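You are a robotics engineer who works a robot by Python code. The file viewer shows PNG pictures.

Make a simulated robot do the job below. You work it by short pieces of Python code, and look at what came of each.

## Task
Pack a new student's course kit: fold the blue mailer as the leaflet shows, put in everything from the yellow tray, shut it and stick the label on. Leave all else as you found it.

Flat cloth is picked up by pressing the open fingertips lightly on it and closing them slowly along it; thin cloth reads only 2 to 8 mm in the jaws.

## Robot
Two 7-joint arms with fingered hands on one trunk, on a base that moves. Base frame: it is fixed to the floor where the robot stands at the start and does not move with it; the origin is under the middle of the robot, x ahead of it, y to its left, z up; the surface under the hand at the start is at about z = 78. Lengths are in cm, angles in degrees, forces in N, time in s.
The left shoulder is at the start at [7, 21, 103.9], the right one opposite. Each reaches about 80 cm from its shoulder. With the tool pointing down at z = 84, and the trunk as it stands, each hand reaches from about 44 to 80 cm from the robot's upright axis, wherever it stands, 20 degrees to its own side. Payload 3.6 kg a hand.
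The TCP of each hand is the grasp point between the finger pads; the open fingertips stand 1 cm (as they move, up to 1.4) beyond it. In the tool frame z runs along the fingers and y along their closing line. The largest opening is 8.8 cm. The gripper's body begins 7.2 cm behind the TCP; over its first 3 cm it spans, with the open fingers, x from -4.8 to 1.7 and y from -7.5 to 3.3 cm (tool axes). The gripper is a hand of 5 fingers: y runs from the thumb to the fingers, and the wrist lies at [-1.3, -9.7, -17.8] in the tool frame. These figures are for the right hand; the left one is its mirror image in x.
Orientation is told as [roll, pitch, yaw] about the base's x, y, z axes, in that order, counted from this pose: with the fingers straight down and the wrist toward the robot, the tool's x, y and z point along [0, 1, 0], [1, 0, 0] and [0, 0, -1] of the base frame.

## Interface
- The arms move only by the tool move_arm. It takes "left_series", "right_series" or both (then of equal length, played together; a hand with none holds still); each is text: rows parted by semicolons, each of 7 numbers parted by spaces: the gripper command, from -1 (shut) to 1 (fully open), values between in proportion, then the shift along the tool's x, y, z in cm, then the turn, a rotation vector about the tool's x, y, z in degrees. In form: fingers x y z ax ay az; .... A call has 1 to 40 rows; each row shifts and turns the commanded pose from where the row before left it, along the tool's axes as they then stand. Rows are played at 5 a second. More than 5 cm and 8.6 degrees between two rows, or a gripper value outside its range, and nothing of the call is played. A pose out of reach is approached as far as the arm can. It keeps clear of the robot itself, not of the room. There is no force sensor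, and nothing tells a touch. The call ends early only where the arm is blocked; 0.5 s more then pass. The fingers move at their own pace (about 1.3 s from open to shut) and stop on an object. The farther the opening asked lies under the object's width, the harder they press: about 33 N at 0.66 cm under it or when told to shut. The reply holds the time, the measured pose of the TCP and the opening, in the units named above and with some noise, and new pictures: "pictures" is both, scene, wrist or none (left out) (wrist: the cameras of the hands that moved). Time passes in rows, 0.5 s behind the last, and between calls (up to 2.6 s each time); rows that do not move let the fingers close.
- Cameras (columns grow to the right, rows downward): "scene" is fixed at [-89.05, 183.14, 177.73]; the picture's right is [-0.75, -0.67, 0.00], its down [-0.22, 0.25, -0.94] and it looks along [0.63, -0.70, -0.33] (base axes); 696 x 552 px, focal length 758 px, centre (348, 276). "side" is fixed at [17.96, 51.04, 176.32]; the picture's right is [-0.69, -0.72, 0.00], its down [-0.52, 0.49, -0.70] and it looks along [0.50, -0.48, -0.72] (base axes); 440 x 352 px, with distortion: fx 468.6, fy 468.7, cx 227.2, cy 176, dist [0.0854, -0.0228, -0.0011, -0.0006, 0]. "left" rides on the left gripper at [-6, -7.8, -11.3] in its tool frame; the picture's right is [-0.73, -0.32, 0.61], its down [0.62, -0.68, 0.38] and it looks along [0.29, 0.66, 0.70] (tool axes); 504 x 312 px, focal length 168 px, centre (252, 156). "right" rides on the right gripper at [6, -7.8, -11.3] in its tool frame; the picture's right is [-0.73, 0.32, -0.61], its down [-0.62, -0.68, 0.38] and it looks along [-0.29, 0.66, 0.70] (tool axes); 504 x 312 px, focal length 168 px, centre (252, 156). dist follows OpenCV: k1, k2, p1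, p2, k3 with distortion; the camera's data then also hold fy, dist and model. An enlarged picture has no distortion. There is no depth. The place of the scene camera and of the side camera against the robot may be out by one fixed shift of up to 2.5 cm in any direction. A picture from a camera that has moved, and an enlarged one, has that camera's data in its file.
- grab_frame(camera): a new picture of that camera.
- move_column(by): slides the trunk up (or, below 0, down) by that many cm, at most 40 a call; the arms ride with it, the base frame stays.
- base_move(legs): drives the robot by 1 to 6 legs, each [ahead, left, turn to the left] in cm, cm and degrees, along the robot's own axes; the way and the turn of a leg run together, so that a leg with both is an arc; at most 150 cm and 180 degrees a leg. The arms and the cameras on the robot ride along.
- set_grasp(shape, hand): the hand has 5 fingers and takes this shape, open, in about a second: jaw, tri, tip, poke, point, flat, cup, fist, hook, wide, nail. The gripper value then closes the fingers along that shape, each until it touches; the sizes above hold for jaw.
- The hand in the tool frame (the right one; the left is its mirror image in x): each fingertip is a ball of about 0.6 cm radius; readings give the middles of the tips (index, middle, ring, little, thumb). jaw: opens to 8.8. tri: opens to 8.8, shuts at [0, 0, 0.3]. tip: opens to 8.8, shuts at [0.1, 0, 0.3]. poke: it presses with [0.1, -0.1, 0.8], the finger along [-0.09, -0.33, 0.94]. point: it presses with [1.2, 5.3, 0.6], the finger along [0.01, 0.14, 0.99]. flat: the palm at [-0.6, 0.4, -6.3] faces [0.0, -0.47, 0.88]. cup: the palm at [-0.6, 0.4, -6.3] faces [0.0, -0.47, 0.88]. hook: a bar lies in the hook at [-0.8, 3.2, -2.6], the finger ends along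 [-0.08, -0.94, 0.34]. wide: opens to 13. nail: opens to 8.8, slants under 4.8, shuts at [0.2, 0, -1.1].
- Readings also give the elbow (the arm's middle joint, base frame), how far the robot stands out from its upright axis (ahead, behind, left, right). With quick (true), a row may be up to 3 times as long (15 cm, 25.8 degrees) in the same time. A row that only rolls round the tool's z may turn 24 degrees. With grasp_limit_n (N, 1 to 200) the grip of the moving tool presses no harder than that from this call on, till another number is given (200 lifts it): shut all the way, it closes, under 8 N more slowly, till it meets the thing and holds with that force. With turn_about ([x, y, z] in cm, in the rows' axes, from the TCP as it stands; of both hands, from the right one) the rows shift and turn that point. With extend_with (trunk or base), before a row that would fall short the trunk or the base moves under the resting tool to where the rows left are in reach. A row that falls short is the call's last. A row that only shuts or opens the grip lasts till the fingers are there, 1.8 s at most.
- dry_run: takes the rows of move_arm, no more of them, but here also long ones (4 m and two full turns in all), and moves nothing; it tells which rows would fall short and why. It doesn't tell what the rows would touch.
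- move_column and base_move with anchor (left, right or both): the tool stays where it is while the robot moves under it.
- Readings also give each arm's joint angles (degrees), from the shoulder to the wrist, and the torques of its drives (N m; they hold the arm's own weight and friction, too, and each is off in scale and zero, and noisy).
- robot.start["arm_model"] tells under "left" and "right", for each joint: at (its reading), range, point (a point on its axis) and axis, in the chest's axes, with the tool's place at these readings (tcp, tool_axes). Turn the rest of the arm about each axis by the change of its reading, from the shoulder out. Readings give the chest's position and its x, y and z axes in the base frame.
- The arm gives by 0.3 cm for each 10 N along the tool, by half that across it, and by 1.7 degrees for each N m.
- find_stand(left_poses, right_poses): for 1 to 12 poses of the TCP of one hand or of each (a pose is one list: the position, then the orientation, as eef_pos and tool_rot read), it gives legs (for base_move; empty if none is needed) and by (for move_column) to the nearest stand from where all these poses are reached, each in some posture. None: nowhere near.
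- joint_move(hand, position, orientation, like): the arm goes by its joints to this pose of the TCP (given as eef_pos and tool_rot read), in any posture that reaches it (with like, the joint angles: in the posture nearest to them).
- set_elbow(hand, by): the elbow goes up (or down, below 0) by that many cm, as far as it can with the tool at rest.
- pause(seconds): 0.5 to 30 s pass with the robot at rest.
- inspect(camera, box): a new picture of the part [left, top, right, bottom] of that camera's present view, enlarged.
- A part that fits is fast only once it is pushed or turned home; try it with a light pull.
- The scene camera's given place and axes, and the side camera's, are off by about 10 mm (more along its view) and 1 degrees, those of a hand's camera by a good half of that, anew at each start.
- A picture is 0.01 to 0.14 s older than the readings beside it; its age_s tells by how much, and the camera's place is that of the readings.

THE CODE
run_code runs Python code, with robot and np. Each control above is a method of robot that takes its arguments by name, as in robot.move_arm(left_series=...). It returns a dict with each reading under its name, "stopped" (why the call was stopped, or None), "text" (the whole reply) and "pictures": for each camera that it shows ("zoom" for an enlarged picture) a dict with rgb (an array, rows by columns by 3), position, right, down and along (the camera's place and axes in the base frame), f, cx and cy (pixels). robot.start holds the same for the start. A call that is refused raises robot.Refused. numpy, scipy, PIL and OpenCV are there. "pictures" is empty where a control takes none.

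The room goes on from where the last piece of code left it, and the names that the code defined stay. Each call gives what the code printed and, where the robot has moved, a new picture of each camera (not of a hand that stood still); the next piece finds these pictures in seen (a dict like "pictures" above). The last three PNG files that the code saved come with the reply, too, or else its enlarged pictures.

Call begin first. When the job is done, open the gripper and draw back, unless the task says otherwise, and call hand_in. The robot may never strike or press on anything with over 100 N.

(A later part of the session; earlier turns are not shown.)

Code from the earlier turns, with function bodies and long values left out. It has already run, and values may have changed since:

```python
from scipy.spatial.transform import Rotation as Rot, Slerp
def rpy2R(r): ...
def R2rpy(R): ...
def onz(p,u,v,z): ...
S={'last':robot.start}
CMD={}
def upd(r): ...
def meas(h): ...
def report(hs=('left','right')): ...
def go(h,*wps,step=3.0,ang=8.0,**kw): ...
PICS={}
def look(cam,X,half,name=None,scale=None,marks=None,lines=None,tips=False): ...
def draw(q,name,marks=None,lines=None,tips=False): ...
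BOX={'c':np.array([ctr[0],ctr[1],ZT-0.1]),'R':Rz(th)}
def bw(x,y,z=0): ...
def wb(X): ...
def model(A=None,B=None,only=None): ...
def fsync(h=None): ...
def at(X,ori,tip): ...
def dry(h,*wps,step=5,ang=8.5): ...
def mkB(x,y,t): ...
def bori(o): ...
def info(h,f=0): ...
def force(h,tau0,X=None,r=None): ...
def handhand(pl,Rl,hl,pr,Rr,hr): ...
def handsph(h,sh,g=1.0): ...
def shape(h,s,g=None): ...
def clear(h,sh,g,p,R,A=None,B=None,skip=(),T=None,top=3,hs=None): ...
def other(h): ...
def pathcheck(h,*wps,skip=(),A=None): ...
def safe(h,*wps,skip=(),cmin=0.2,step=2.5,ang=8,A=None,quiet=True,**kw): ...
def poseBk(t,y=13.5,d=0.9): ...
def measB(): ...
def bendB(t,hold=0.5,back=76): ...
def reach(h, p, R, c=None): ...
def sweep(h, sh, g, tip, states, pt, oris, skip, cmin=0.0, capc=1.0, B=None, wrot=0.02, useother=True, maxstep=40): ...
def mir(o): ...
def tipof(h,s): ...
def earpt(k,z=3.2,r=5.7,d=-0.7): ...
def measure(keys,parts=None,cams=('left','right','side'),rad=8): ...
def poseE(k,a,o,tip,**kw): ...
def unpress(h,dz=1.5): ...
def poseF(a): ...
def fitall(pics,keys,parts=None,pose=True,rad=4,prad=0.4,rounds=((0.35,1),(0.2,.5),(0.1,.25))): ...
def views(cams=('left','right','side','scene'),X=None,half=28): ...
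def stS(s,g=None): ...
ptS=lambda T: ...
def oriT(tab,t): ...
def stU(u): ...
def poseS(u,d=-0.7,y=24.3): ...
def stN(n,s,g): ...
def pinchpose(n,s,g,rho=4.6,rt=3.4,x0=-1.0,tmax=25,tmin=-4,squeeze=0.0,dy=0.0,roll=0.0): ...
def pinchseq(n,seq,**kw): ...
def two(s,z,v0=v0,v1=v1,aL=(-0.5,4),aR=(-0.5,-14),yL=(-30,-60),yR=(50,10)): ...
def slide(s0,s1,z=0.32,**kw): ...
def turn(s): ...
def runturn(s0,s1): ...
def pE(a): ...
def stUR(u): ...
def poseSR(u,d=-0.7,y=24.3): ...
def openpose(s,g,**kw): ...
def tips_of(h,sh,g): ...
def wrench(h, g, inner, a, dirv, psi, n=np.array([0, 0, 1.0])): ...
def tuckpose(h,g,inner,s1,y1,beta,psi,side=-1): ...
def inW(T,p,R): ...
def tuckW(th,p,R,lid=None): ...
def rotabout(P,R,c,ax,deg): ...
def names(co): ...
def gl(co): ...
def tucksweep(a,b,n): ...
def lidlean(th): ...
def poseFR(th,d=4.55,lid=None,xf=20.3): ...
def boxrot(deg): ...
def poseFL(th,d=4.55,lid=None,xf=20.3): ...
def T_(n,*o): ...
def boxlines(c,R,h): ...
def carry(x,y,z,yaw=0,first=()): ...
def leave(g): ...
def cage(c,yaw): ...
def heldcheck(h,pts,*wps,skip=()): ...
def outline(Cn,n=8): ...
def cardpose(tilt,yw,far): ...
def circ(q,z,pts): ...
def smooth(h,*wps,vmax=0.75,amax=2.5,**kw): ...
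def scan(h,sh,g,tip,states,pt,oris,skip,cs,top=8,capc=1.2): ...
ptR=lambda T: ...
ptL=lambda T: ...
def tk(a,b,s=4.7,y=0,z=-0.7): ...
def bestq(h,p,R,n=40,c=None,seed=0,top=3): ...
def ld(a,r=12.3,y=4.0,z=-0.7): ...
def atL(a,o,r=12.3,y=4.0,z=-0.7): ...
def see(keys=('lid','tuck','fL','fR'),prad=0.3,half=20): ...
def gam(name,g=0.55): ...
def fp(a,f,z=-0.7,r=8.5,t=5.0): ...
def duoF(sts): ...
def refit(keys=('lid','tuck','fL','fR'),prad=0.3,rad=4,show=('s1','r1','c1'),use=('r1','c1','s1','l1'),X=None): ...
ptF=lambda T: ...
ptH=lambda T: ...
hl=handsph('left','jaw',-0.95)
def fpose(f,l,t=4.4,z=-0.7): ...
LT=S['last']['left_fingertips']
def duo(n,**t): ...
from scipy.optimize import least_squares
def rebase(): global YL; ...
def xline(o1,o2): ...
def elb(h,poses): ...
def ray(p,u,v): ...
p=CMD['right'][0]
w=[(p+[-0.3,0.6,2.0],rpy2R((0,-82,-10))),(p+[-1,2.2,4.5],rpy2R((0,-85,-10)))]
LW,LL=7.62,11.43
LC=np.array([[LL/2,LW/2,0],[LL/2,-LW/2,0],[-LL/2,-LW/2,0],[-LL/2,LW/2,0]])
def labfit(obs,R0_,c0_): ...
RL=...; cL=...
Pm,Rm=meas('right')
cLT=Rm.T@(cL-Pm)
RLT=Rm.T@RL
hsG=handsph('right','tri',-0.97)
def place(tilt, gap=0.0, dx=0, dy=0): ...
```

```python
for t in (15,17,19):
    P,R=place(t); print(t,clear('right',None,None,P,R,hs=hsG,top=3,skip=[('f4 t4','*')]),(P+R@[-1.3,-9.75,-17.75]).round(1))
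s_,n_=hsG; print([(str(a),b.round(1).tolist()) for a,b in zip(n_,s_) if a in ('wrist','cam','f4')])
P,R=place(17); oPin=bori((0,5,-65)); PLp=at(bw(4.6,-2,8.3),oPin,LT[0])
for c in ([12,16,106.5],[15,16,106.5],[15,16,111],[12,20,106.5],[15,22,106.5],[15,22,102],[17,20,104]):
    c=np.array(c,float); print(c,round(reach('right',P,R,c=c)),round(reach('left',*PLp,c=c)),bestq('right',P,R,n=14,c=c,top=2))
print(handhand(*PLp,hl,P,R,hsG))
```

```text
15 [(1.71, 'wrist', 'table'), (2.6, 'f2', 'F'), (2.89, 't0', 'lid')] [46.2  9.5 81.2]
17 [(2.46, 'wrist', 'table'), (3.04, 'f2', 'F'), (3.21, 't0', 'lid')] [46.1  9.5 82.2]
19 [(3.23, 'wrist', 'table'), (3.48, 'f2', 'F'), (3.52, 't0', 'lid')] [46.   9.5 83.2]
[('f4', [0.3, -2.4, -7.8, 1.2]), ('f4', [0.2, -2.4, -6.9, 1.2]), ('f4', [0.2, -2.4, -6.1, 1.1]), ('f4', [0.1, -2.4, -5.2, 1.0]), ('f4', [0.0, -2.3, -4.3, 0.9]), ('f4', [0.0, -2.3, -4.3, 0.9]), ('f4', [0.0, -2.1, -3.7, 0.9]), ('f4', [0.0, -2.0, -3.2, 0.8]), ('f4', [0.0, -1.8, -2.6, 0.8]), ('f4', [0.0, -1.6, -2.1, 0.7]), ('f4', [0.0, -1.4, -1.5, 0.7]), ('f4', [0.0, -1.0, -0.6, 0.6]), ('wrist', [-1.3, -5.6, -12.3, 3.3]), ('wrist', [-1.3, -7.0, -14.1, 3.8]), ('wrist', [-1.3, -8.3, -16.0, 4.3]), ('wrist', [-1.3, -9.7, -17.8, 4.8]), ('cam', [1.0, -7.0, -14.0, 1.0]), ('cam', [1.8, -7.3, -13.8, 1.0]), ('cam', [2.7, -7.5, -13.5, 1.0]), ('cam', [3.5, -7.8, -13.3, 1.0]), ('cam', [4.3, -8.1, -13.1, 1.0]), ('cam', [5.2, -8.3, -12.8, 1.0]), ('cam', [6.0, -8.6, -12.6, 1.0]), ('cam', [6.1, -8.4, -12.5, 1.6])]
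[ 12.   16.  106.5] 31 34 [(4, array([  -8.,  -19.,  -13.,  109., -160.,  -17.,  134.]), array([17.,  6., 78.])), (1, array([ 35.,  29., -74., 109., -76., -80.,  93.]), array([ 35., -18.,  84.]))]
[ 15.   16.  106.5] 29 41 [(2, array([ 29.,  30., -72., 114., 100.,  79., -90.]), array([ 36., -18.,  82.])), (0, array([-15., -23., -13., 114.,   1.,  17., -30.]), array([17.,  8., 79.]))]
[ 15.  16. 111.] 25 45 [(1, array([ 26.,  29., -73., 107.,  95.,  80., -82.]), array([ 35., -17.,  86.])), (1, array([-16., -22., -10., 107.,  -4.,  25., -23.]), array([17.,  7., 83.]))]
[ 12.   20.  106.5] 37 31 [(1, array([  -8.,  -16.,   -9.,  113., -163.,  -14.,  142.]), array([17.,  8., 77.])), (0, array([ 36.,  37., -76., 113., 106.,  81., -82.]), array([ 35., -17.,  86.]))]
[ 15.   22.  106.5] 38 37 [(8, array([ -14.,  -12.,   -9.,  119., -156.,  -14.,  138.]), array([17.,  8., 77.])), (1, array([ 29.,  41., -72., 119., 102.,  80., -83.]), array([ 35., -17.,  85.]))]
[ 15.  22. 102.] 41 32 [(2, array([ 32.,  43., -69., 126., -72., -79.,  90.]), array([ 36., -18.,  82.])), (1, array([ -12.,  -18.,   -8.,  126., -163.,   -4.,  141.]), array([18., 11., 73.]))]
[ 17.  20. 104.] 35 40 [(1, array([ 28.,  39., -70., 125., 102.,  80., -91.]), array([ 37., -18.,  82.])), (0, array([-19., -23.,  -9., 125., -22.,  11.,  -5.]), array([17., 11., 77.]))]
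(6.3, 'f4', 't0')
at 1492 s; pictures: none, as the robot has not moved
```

```python
oPin=bori((-10,-10,-45)); PLp=at(bw(4.6,-2,8.3),oPin,LT[0])
print(handhand(*PLp,hl,P,R,hsG))
for c in ([12,30,106.5],[15,30,106.5],[12,34,106.5],[15,34,110]):
    c=np.array(c,float); print(c,round(reach('right',P,R,c=c)),round(reach('left',*PLp,c=c)),bestq('right',P,R,n=24,c=c,top=3),bestq('left',*PLp,n=10,c=c,top=1))
```

```text
(5.4, 'f4', 't0')
[ 12.   30.  106.5] 53 55 [(28, array([ -7.,  11.,  -9., 116.,  70.,  21., -68.]), array([18.,  3., 76.])), (28, array([ -2.,  27., -21., 116.,  86.,  38., -75.]), array([20., -4., 79.])), (27, array([  -8.,    4.,   -3.,  116., -127.,  -14.,  125.]), array([18.,  7., 76.]))] [(12, array([  94.,  -10., -110.,   48.,  -78.,   30., -160.]), array([ 48.,  43., 108.]))]
[ 15.   30.  106.5] 52 61 [(23, array([ -12.,   14.,  -10.,  121., -108.,  -24.,  110.]), array([18.,  2., 77.])), (23, array([-12.,  12.,  -9., 121.,  69.,  22., -68.]), array([18.,  3., 77.])), (23, array([ -8.,  29., -21., 121.,  85.,  40., -75.]), array([21., -5., 79.]))] [(18, array([  78.,   -5.,  -79.,   61., -118.,   48., -151.]), array([ 52.,  46., 101.]))]
[ 12.   34.  106.5] 59 -10 [(28, array([  -8.,   14.,   -3.,  116., -113.,  -19.,  120.]), array([18.,  5., 77.])), (28, array([ -7.,  20.,  -7., 116.,  75.,  24., -64.]), array([18.,  3., 77.])), (28, array([ -4.,  34., -18., 116.,  88.,  39., -69.]), array([20., -3., 80.]))] [(2, array([  80.,  -21.,  -76.,   30., -107.,   43., -170.]), array([ 46.,  41., 103.]))]
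[ 15.  34. 110.] 53 59 [(29, array([-13.,  26., -12., 115.,  70.,  35., -56.]), array([18.,  0., 82.])), (29, array([ -9.,  37., -22., 115.,  80.,  46., -61.]), array([20., -4., 85.])), (14, array([ -15.,    6.,    2.,  115., -150.,  -18.,  154.]), array([17.,  9., 80.]))] [(9, array([  75.,  -14.,  -80.,   46., -119.,   43., -155.]), array([ 50.,  45., 103.]))]
at 1492 s; pictures: none, as the robot has not moved
```

```python
P,R=place(17)
w=[([62.5,-50,95],rpy2R((0,-83,-10))),([59,-32,96],R)]
pathcheck('right',*w)
if dry('right',*w):
    smooth('right',*w,vmax=1.2); report(('right',)); print(S['last']['right_elbow'],S['last']['right_fingertips'])
    look('right',meas('right')[0]+[4,0,-1],13,'d2',tips=True,lines=[(lambda X:np.vstack([X,X[:1]]))(meas('right')[0]+(cLT+LC@RLT.T)@meas('right')[1].T)])
```

```text
path right (5.21, 'cam', 'tray', '1/41') other hand (37.9, 'cam', 'f0')
dry right 6 ok
at [ 59.1 -31.8  96.3] rows 37 w 0.12
right pos [ 59.13 -31.82  96.28] rpy [ -3.4 -80.   -4.2] w 0.12 err [0.13 0.18 0.28] aerr 0.3 q [-2, 40, -18, 132, -70, -44, 89]
[17.24, -47.61, 82.64] [[0.69, 0.52, 0.26], [-0.81, 0.59, 0.26], [-2.11, -0.42, -5.52], [-3.1, -0.46, -5.91], [0.03, -0.37, 0.12]]
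at 1500 s; pictures: scene, right, side, d2.png
```

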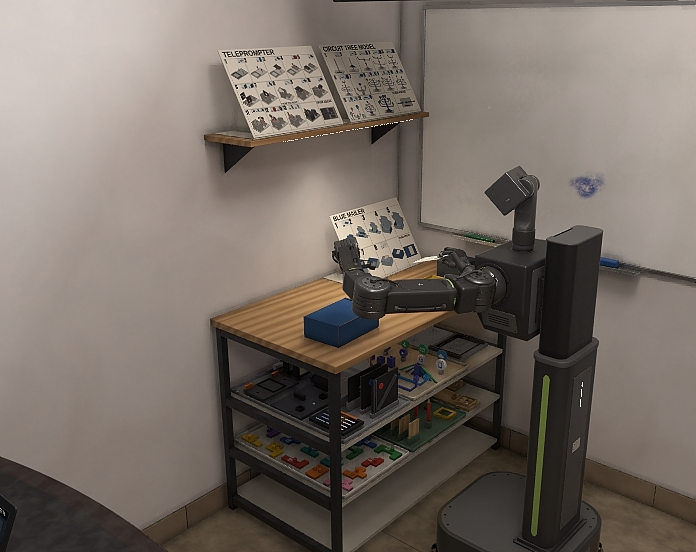

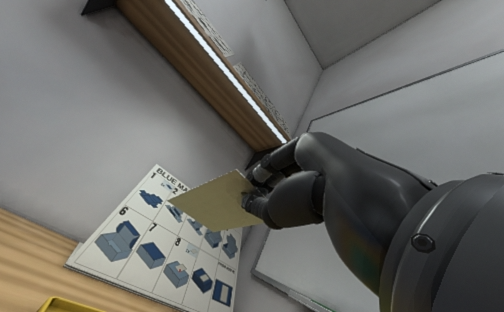

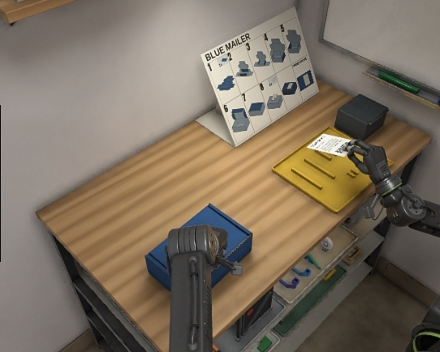

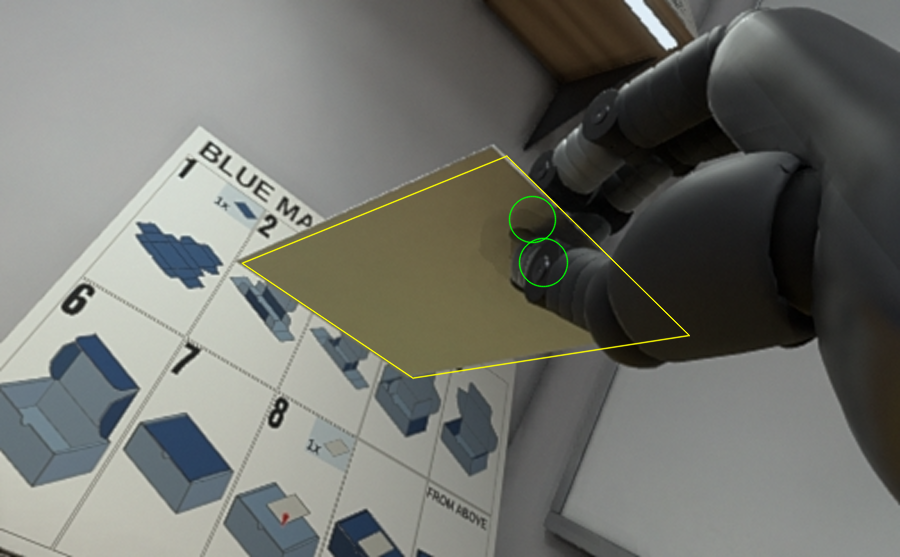

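```python
r=upd(robot.base_move(legs=[[5,36.5,0]])); print(r['stopped'],r['robot x, y, heading']); fsync(); report(('left','right')); print(r['right_fingertips'])
def labl(): 
    p_,R_=meas('right'); X=p_+(cLT+LC@RLT.T)@R_.T; return [np.vstack([X,X[:1]])]
Xc=meas('right')[0]+[4,0,-1]
look('right',Xc,13,'d2',tips=True,lines=labl()); look('side',Xc,10,'d1',tips=True,lines=labl()); look('scene',Xc,10,'d3',tips=True,lines=labl())
```

```text
None [13.47, 28.87, -0.1]
left pos [63.04 50.88 95.21] rpy [  0.3   0.  -60.2] w 0.27 err [0. 0. 0.] aerr 0.0 q [98, 66, -88, 107, 108, -63, -21]
right pos [64.23  4.3  96.29] rpy [ -3.3 -79.9  -4.5] w 0.12 err [0. 0. 0.] aerr 0.0 q [-2, 40, -18, 132, -70, -44, 89]
[[0.69, 0.52, 0.26], [-0.81, 0.59, 0.26], [-2.11, -0.42, -5.52], [-3.1, -0.46, -5.91], [0.03, -0.37, 0.12]]
at 1503 s; pictures: scene, right, left, side, d2.png, d1.png, d3.png
```

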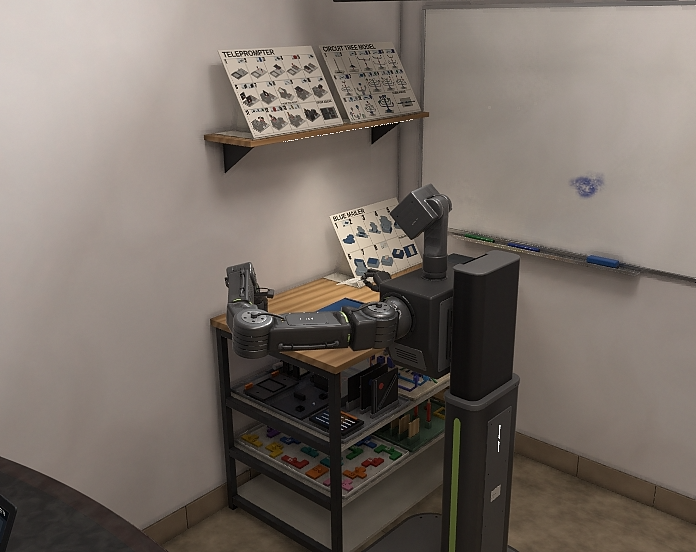

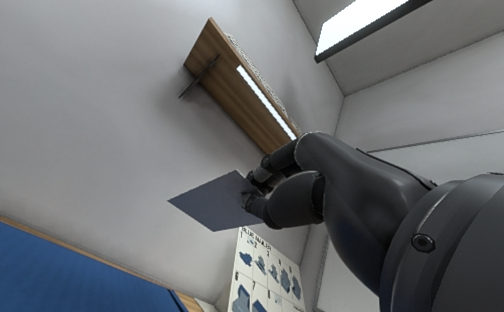

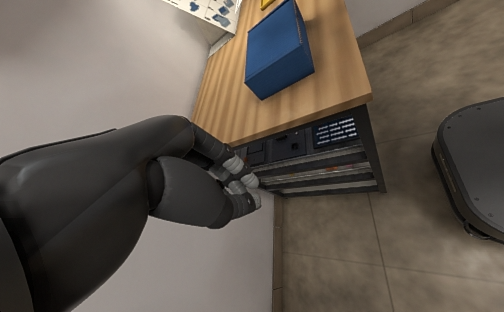

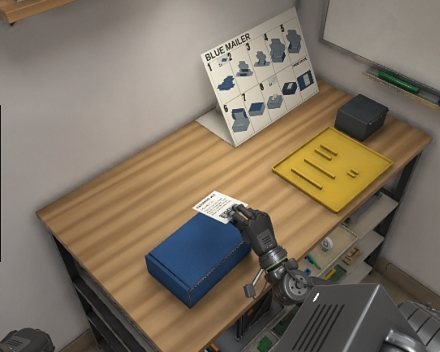

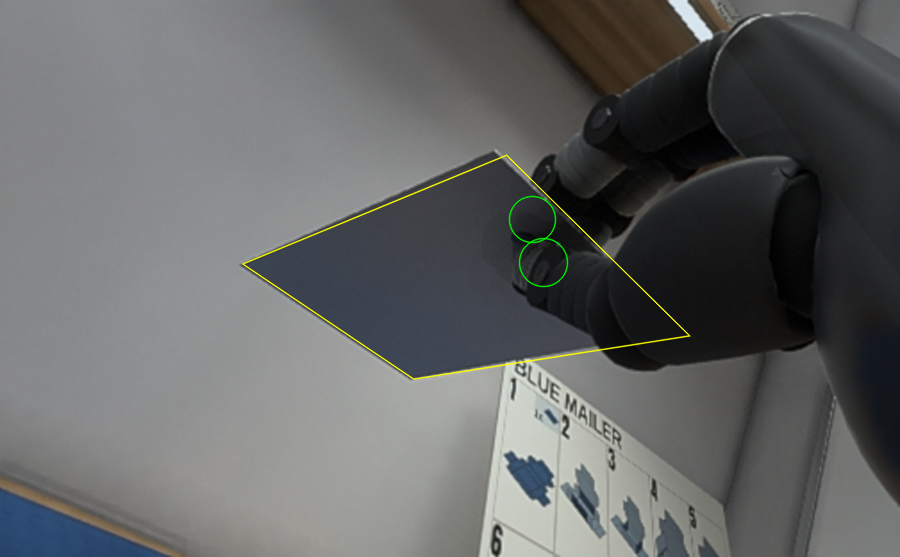

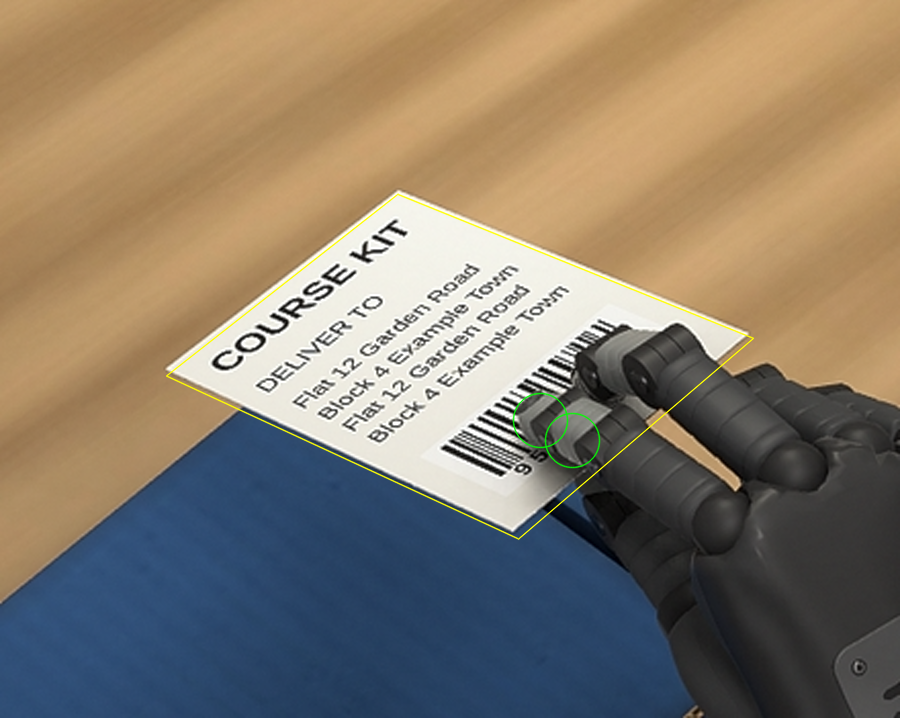

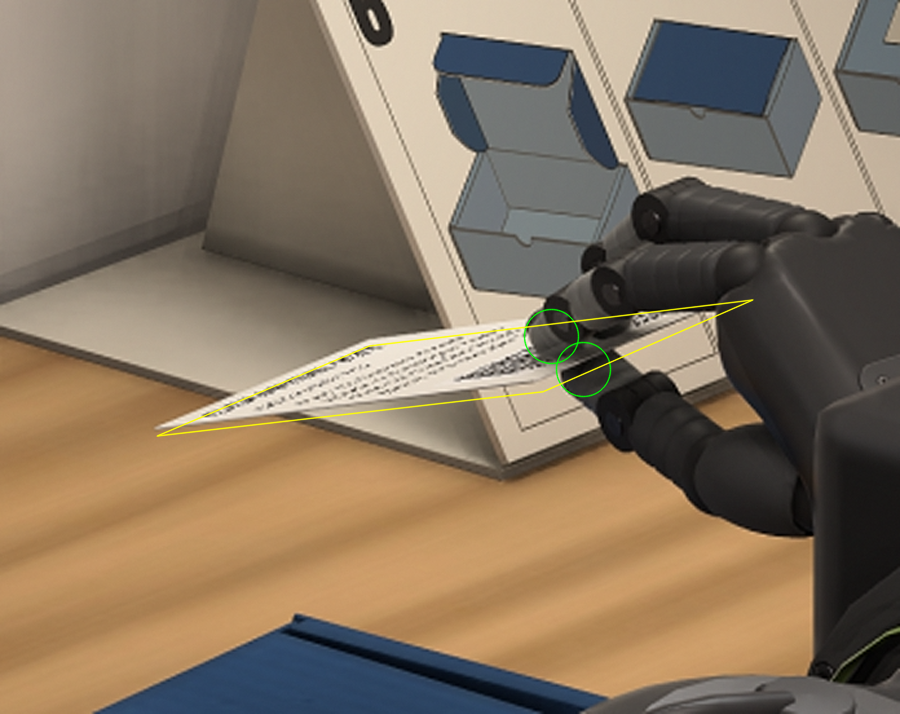

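```python
Pm,Rm=meas('right')
cL,RL=labfit([('d1',0,166,369),('d1',1,398,190),('d1',2,748,333),('d1',3,512,532),('d2',0,240,264),('d2',1,413,379),('d2',3,497,149),('d3',0,156,428),('d3',1,365,339)],Rm@RLT,Pm+Rm@cLT)
cLT=Rm.T@(cL-Pm); RLT=Rm.T@RL; print(cLT,(cLT+LC@RLT.T).round(2))
look('side',bw(0,0,6),20,'s1'); look('left',bw(0,0,6),20,'l1'); fitall([PICS['s1'],PICS['l1']],[],pose=True,prad=0.15)
P,R=place(17,gap=1.0); print(P,R2rpy(R))
w=[(P+[0,0,3],R),(P,R)]
c_,hh_=pathcheck('right',*w)
if c_>1 and dry('right',*w,place(17),(P+[-4,0,-1],R)): smooth('right',*w,vmax=0.9)
report(('right',)); print(S['last']['right_elbow'])
oPin=bori((-10,-10,-45)); LT=S['last']['left_fingertips']
safe('left',([66,32,95],bori((-5,-5,-52))),at(bw(4.6,5,13),oPin,LT[0]),cmin=1.0); upd(robot.pause(seconds=0.5)); report(('left',))
tgt=[np.array([bw(x,y,7.4) for x,y in [(5.715,1.81),(5.715,-5.81),(-5.715,-5.81),(-5.715,1.81),(5.715,1.81)]])]
look('left',bw(0,-2,9),12,'d2',tips=True,lines=labl()+tgt); look('side',bw(0,-2,9),14,'d1',tips=True,lines=labl()+tgt+model(only=['F','B','SL','SR','lid'])); look('right',bw(0,-2,9),14,'d3',tips=True,lines=labl()+tgt)
```

```text
rms 0.077
[ 0.27 -0.53  4.51] [[ 5.02 -1.38  9.39]
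 [-2.46 -1.17 10.78]
 [-4.49  0.32 -0.37]
 [ 3.    0.11 -1.76]]
pose [69.08  9.98  4.03] {}
[65.12  8.24 89.6 ] [ -1.09 -80.35  -5.51]
path right (1.83, 'f4', 'F', '13/13') other hand (35.0, 'cam', 'f0')
dry right 5 ok
at [64.9  8.1 89.4] rows 16 w 0.12
right pos [64.93  8.07 89.45] rpy [ -1.3 -80.1  -5. ] w 0.12 err [-0.19 -0.17 -0.15] aerr 0.4 q [-2, 33, -27, 121, -89, -44, 102]
[21.68, -7.7, 79.96]
path left (4.75, 't4', 'lid', '54/54') other hand (9.1, 't0', 't0')
dry left 8 ok
left pos [73.31 16.23 91.38] rpy [-10.1  -9.8 -40.8] w 0.27 err [0.18 0.07 0.04] aerr 0.3 q [93, 11, -93, 75, 79, -42, 33]
at 1513 s; pictures: scene, right, left, side, d2.png, d1.png, d3.png
```

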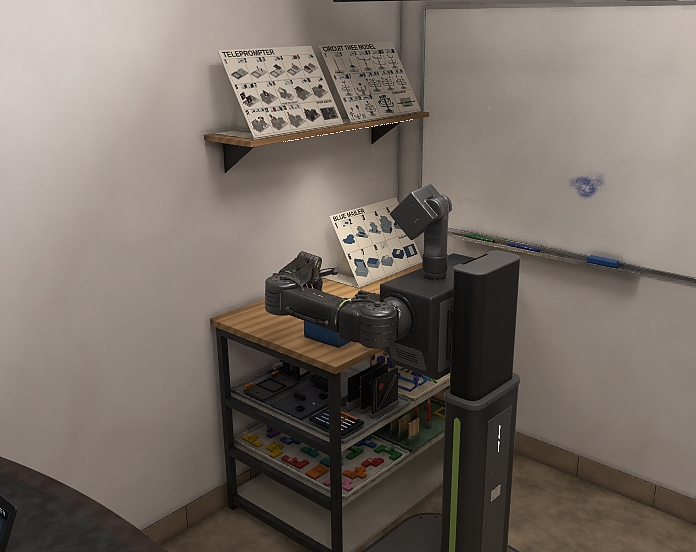

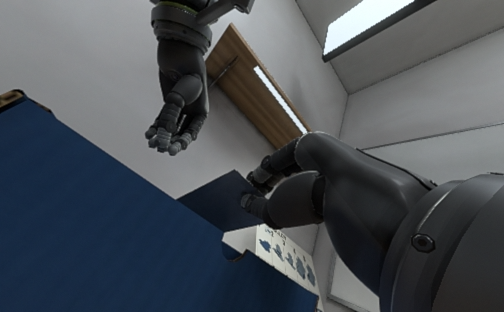

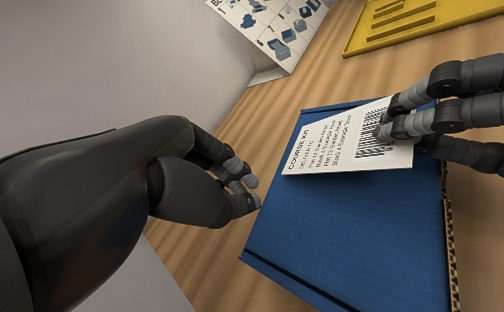

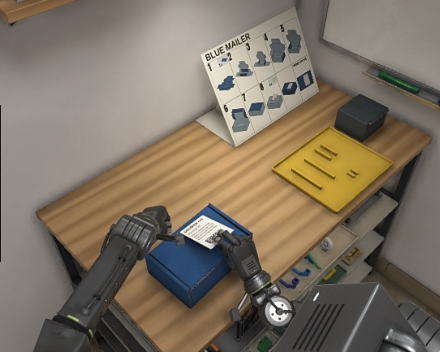

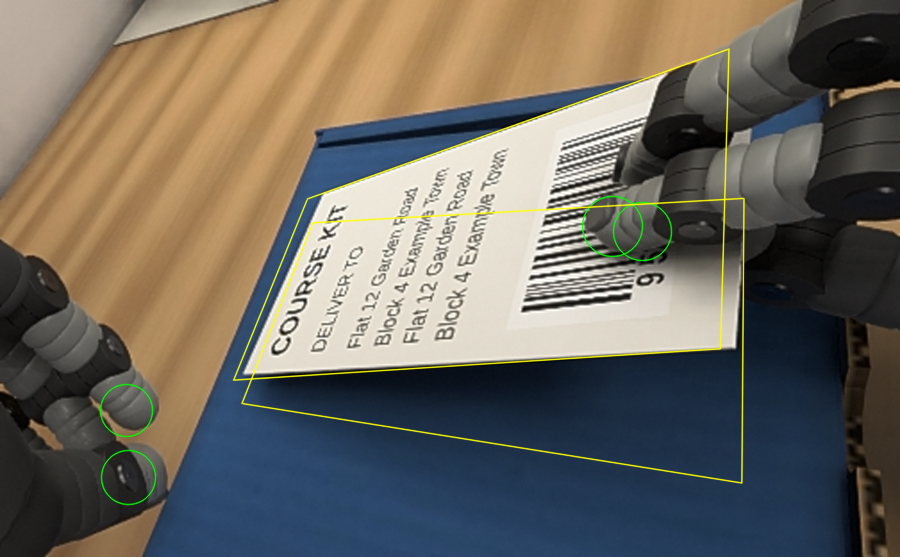

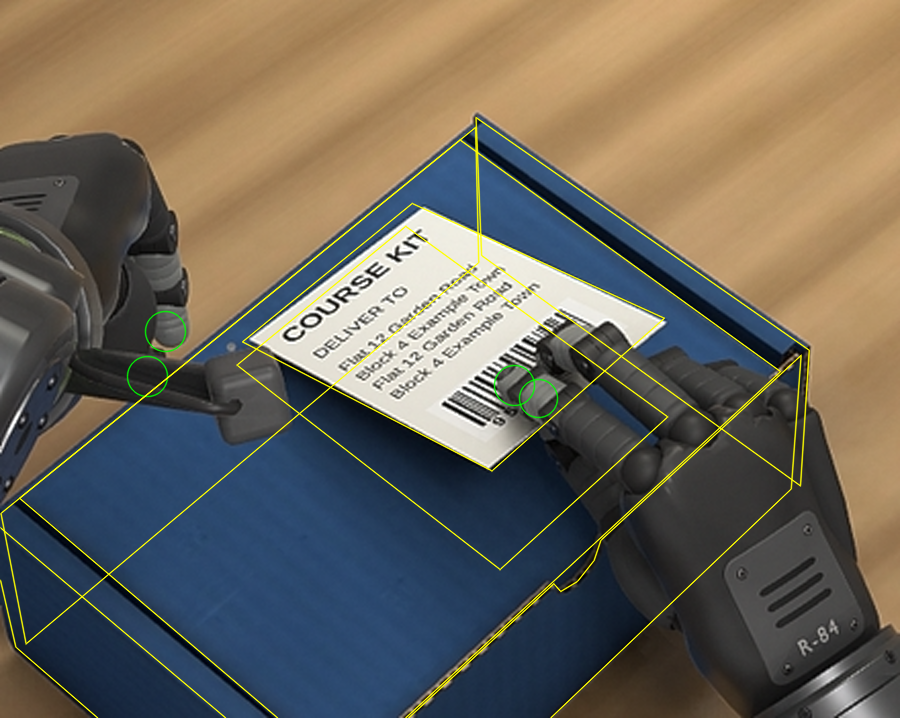

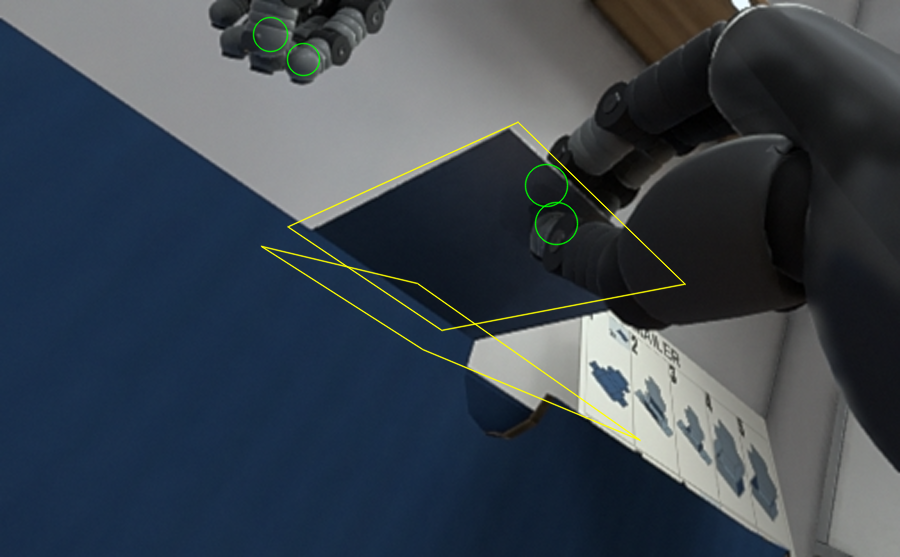

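```python
Pm,Rm=meas('right')
cL,RL=labfit([('d1',0,249,342),('d1',1,420,207),('d1',2,664,321),('d1',3,488,468),('d2',0,244,373),('d2',1,322,195),('d2',3,736,347),('d3',3,509,129)],Rm@RLT,Pm+Rm@cLT)
print(np.array([wb(x) for x in cL+LC@RL.T]),Rot.from_matrix(BOX['R'].T@RL).as_euler('xyz',degrees=True))
cLT=Rm.T@(cL-Pm); RLT=Rm.T@RL
look('side',bw(0,0,6),20,'s1'); look('left',bw(0,0,6),20,'l1'); fitall([PICS['s1'],PICS['l1']],[],pose=True,prad=0.15)
draw(PICS['s1'],'s1.png',None,model(only=['F','B','SL','SR','lid','floor'])); draw(PICS['l1'],'l1.png',None,model(only=['F','B','SL','SR','lid','floor']))
for t in (16,17,18):
    P,R=place(t); print(t,P,R2rpy(R),clear('right',None,None,P,R,hs=hsG,top=2),clear('right',None,None,P,R,hs=hsG,top=1,skip=[('f4 t4','*')]))
print(Pm,R2rpy(Rm))
```

```text
rms 0.152
[[ 5.66  1.19  8.04]
 [ 5.44 -6.43  8.11]
 [-5.41 -6.08 11.7 ]
 [-5.19  1.53 11.64]] [-0.5  18.32 -1.8 ]
pose [69.18  9.91  3.98] {}
16 [65.19  8.21 88.51] [  4.77 -82.39  -9.81] [(0.63, 'f4', 'F'), (0.84, 'f4', 'tuck')] [(1.68, 'wrist', 'table')]
17 [65.24  8.21 88.69] [  3.18 -81.42  -8.23] [(0.82, 'f4', 'F'), (1.09, 'f4', 'lid')] [(2.05, 'wrist', 'table')]
18 [65.29  8.21 88.86] [  1.9  -80.44  -6.97] [(1.02, 'f4', 'F'), (1.32, 'f4', 'lid')] [(2.43, 'wrist', 'table')]
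[65.09  7.96 89.6 ] [ -1.2 -80.2  -5.5]
at 1513 s; pictures: s1.png, l1.png
```

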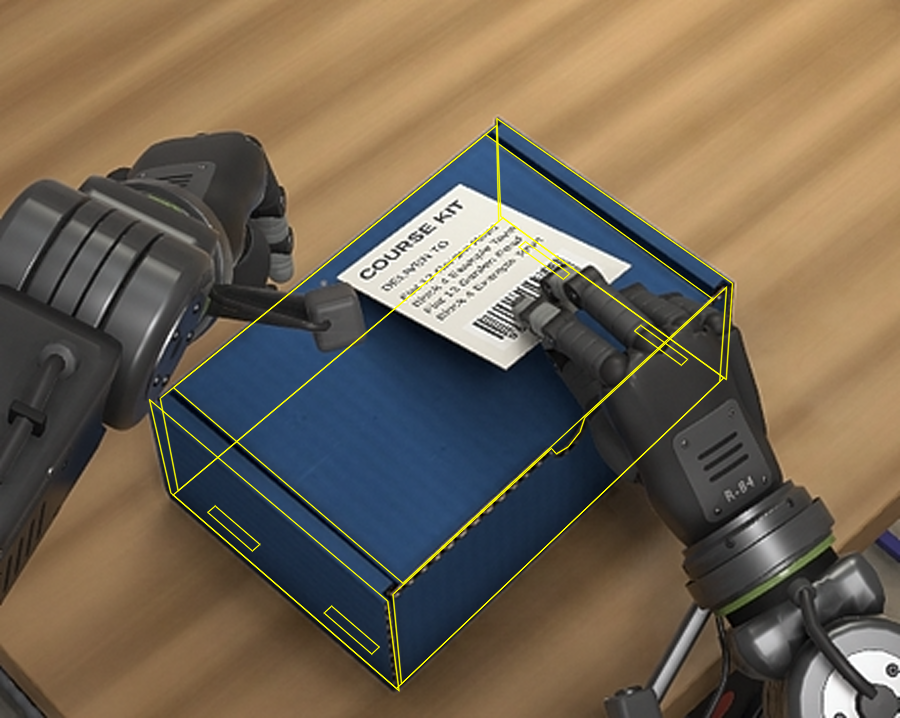

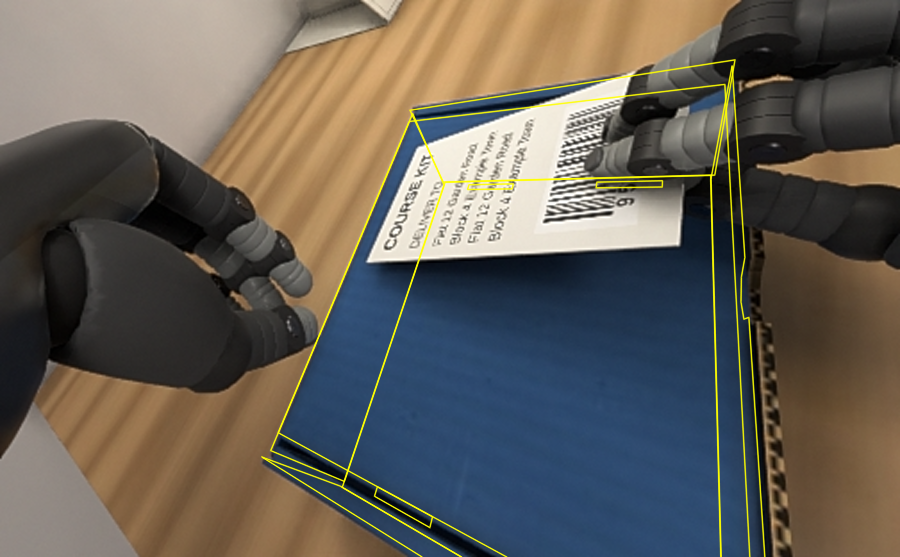

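```python
def toplace(t,gap,dx=0,dy=0,vmax=0.3):
    P,R=place(t,gap,dx,dy); Pm,Rm=meas('right'); p,Rc_=CMD['right']
    smooth('right',(p+P-Pm,R@Rm.T@Rc_),vmax=vmax); upd(robot.pause(seconds=0.5)); print('miss',(meas('right')[0]-P).round(2))
BOX.update(mkB(69.13,9.95,4.0))
toplace(17.5,0.3)
tgt=[np.array([bw(x,y,7.4) for x,y in [(5.715,1.81),(5.715,-5.81),(-5.715,-5.81),(-5.715,1.81),(5.715,1.81)]])]
look('left',bw(0,-2,9),12,'d2',tips=True,lines=tgt); look('side',bw(0,-2,9),14,'d1',tips=True,lines=tgt+model(only=['F','B','SL','SR','lid']))
```

```text
at [65.2  8.5 89. ] rows 5 w 0.06
miss [ 0.04  0.22 -0.12]
at 1515 s; pictures: scene, right, side, d2.png, d1.png
```

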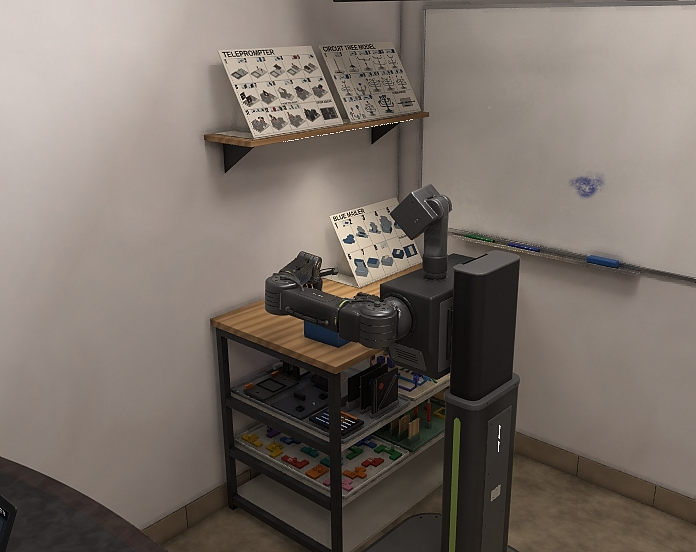

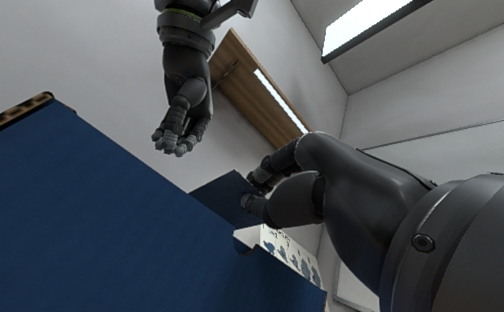

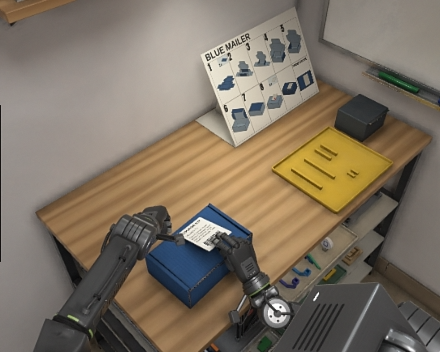

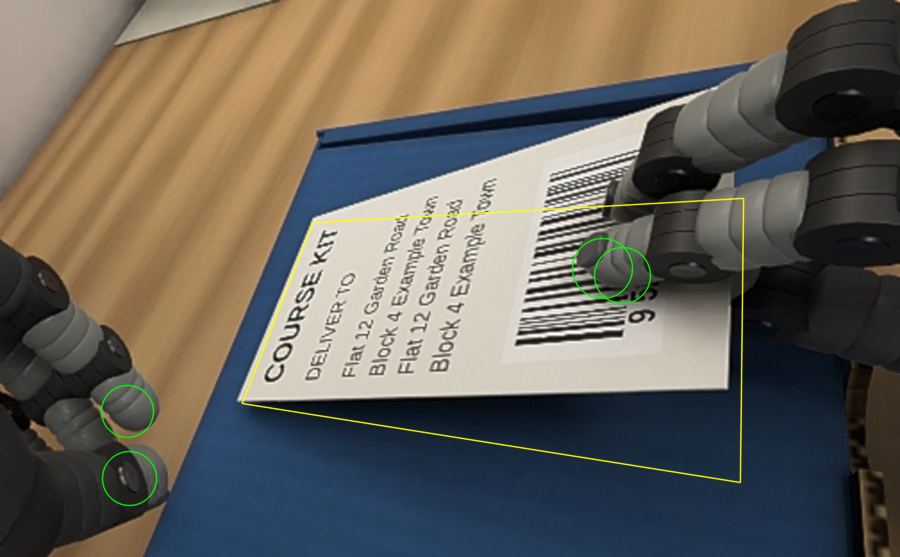

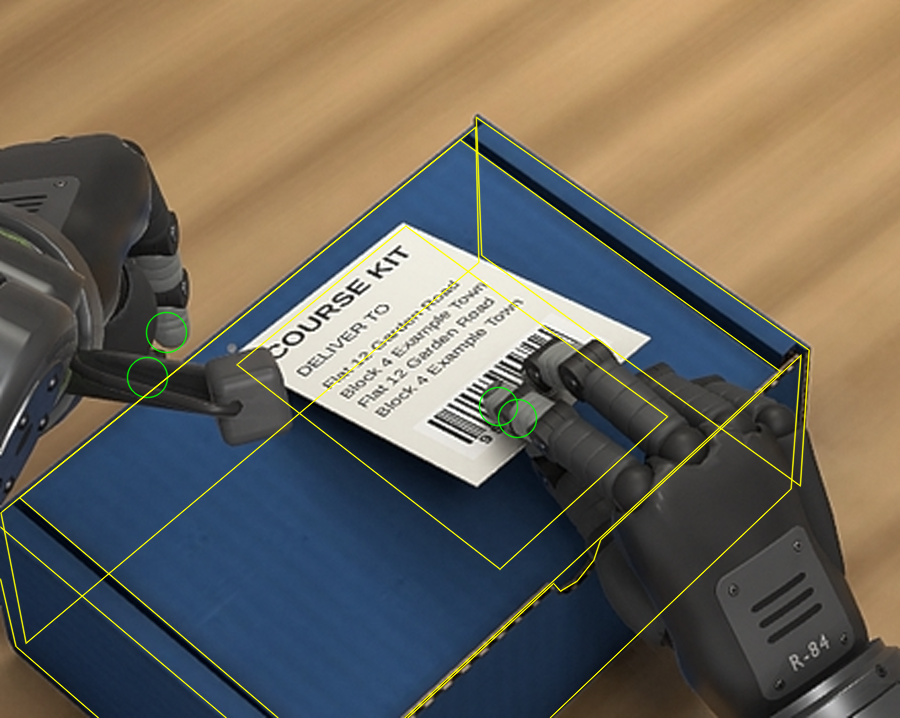

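```python
p,Rc_=CMD['right']; Q=Rot.from_euler('z',0.8,degrees=True).as_matrix(); piv=bw(5.7,-2,7.4)
smooth('right',(piv+Q@(p-piv)+[-0.08,0,-0.25],Q@Rc_),vmax=0.2)
LT=np.array(S['last']['left_fingertips']); tT=LT[4]
Xp=bw(4.3,-2.0,7.4+1.42*np.tan(np.radians(17.5))+0.63)
print([wb(x) for x in at(Xp,oPin,tT)[0]+LT@oPin.T])
safe('left',at(Xp+[0,0,3],oPin,tT),at(Xp+[0,0,0.9],oPin,tT),cmin=0.5,step=1.5); upd(robot.pause(seconds=0.5))
tauL0=np.array(S['last']['left_joint torques']); e_=meas('left')[0]-CMD['left'][0]; print(e_)
go('left',at(Xp-e_-[0,0,0.3],oPin,tT),step=0.25,quiet=True); upd(robot.pause(seconds=0.5)); info('left',4); print('F',force('left',tauL0).round(1)); report(('right',))
look('left',bw(0,-2,8.5),10,'d2',tips=True,lines=tgt); look('side',bw(0,-2,9),14,'d1',tips=True,lines=tgt); look('right',bw(-2,-2,10),12,'d3',tips=True)
```

```text
at [65.1  8.3 88.8] rows 4 w 0.05
[array([ 4.94, -3.39,  8.77]), array([ 5.87, -2.45,  8.54]), array([ 7.1 , -1.51,  8.6 ]), array([ 8.03, -0.43,  9.34]), array([ 4.3 , -2.  ,  8.48])]
path left (1.4, 't2', 'B', '16/16') other hand (5.7, 'f4', 't0')
dry left 3 ok
[0.2  0.02 0.13]
left err [0.07 0.03 0.42] tip [ 4.31 -2.2   8.65] [-0.04, -0.48, 0.11] tau [11.0, -2.29, 2.33, -0.35, 0.5, -0.41, -0.1]
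F [-1.6 -1.8 -8.7]
right pos [65.12  8.3  88.73] rpy [  1.7 -80.9  -6.1] w 0.14 err [-0.04 -0.1  -0.09] aerr 0.3 q [-2, 35, -28, 120, -92, -44, 107]
at 1521 s; pictures: scene, right, left, side, d2.png, d1.png, d3.png
```

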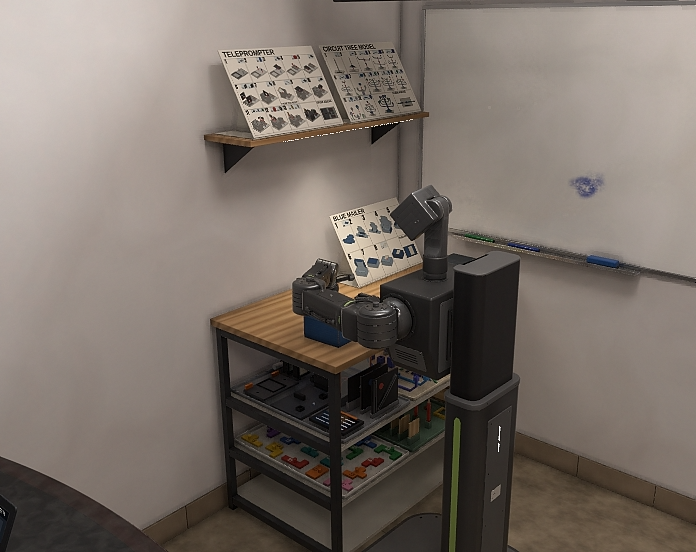

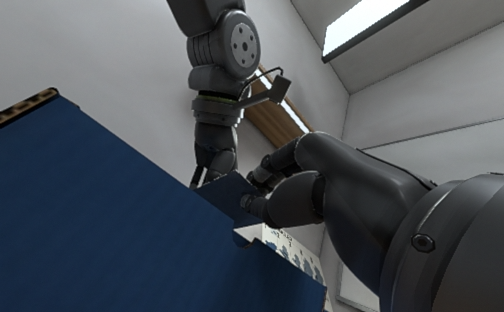

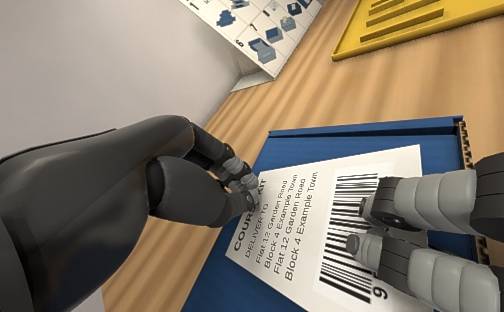

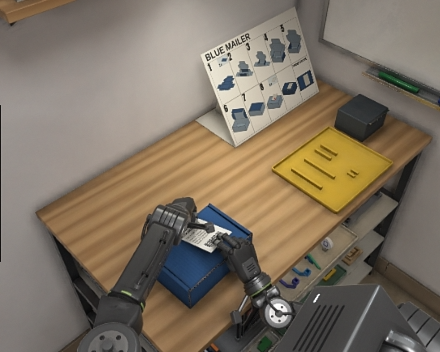

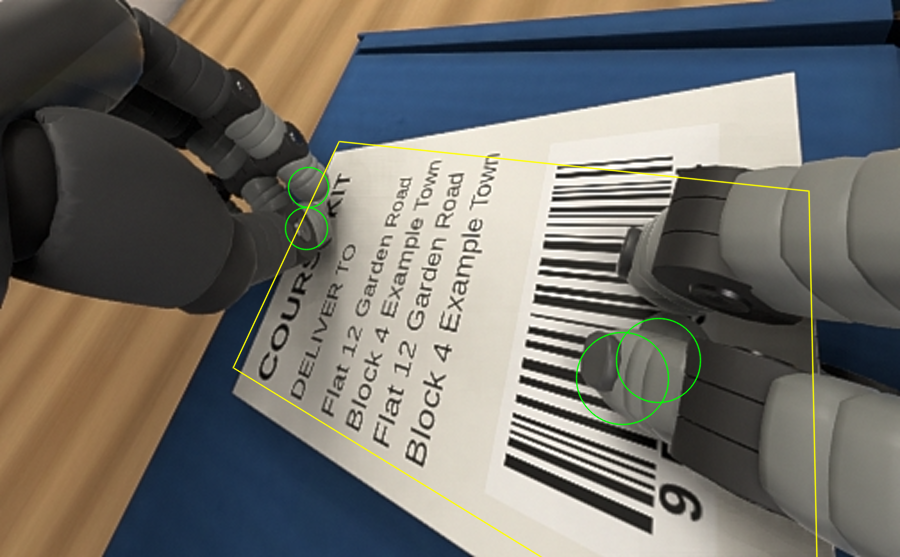

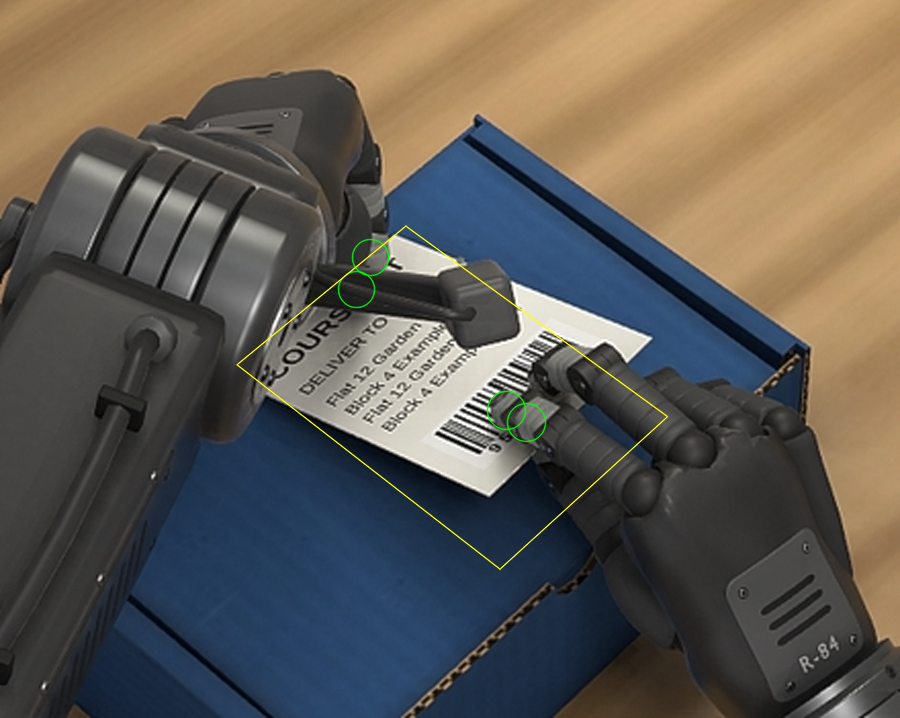

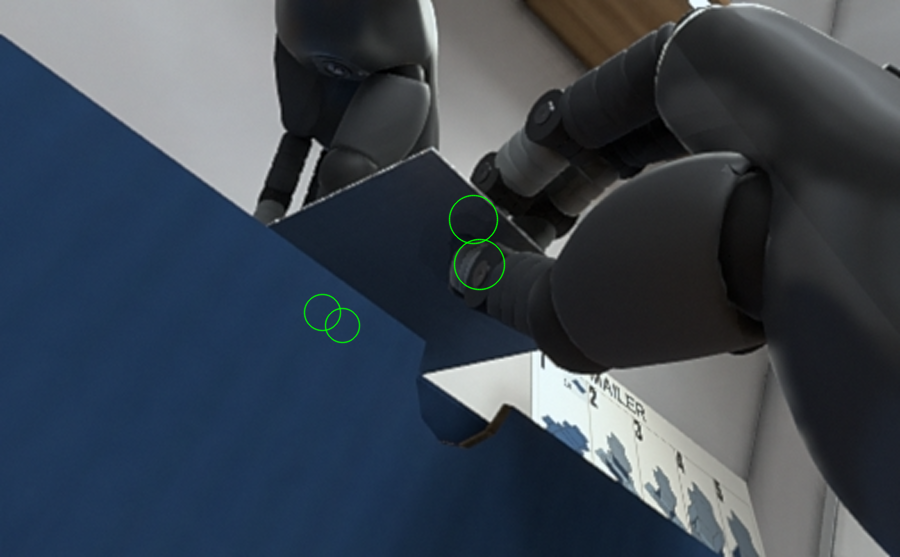

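```python
Pm,Rm=meas('right')
cL,RL=labfit([('d1',2,652,339),('d1',3,488,496),('d2',0,232,392),('d2',2,795,72),('d3',3,431,149)],Rm@RLT,Pm+Rm@cLT)
print(np.array([wb(x) for x in cL+LC@RL.T]),Rot.from_matrix(BOX['R'].T@RL).as_euler('xyz',degrees=True))
for z in (10.6,10.8,11.0): print(z,[wb(onz(PICS['d1'],*uv,BOX['c'][2]+z)) for uv in [(652,339),(488,496)]])
print([wb(onz(PICS['d1'],*uv,BOX['c'][2]+7.6)) for uv in [(394,234),(268,396)]])
print([wb(onz(PICS['d1'],*uv,BOX['c'][2]+7.4)) for uv in [(477,116),(809,345),(404,714)]])
```

```text
rms 0.121
[[ 5.45  2.24  7.34]
 [ 5.71 -5.37  7.56]
 [-5.17 -5.64 11.06]
 [-5.43  1.97 10.83]] [-1.78 17.81  1.43]
10.6 [array([-4.95, -5.89, 10.6 ]), array([-5.23,  1.71, 10.6 ])]
10.8 [array([-5.06, -5.78, 10.8 ]), array([-5.33,  1.81, 10.8 ])]
11.0 [array([-5.16, -5.66, 11.  ]), array([-5.43,  1.91, 11.  ])]
[array([ 5.65, -5.2 ,  7.6 ]), array([3.99, 2.1 , 7.6 ])]
[array([  7.29, -10.83,   7.4 ]), array([ -7.19, -10.92,   7.4 ]), array([-7.09,  7.33,  7.4 ])]
at 1521 s; pictures: none, as the robot has not moved
```

```python
pl=CMD['left'][0].copy()
go('left',(pl+[0,0,1.2],None),step=0.3,quiet=True)
p,Rc_=CMD['right']; Q=Rot.from_euler('z',-1.8,degrees=True).as_matrix(); piv=bw(-5.3,-1.85,10.8)
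p2=piv+Q@(p-piv)+BOX['R']@[0.1,-0.1,0]
go('right',(p+[0,0,0.35],None,None,2),(p2+[0,0,0.35],Q@Rc_,None,3),(p2+[0,0,0.05],None,None,2),quiet=True); upd(robot.pause(seconds=0.5))
look('left',bw(0,-2,8.5),10,'d2',tips=True,lines=tgt); look('side',bw(0,-2,9),14,'d1',tips=True,lines=tgt); look('right',bw(-2,-2,10),12,'d3',tips=True)
```

```text
at 1526 s; pictures: scene, right, left, side, d2.png, d1.png, d3.png
```

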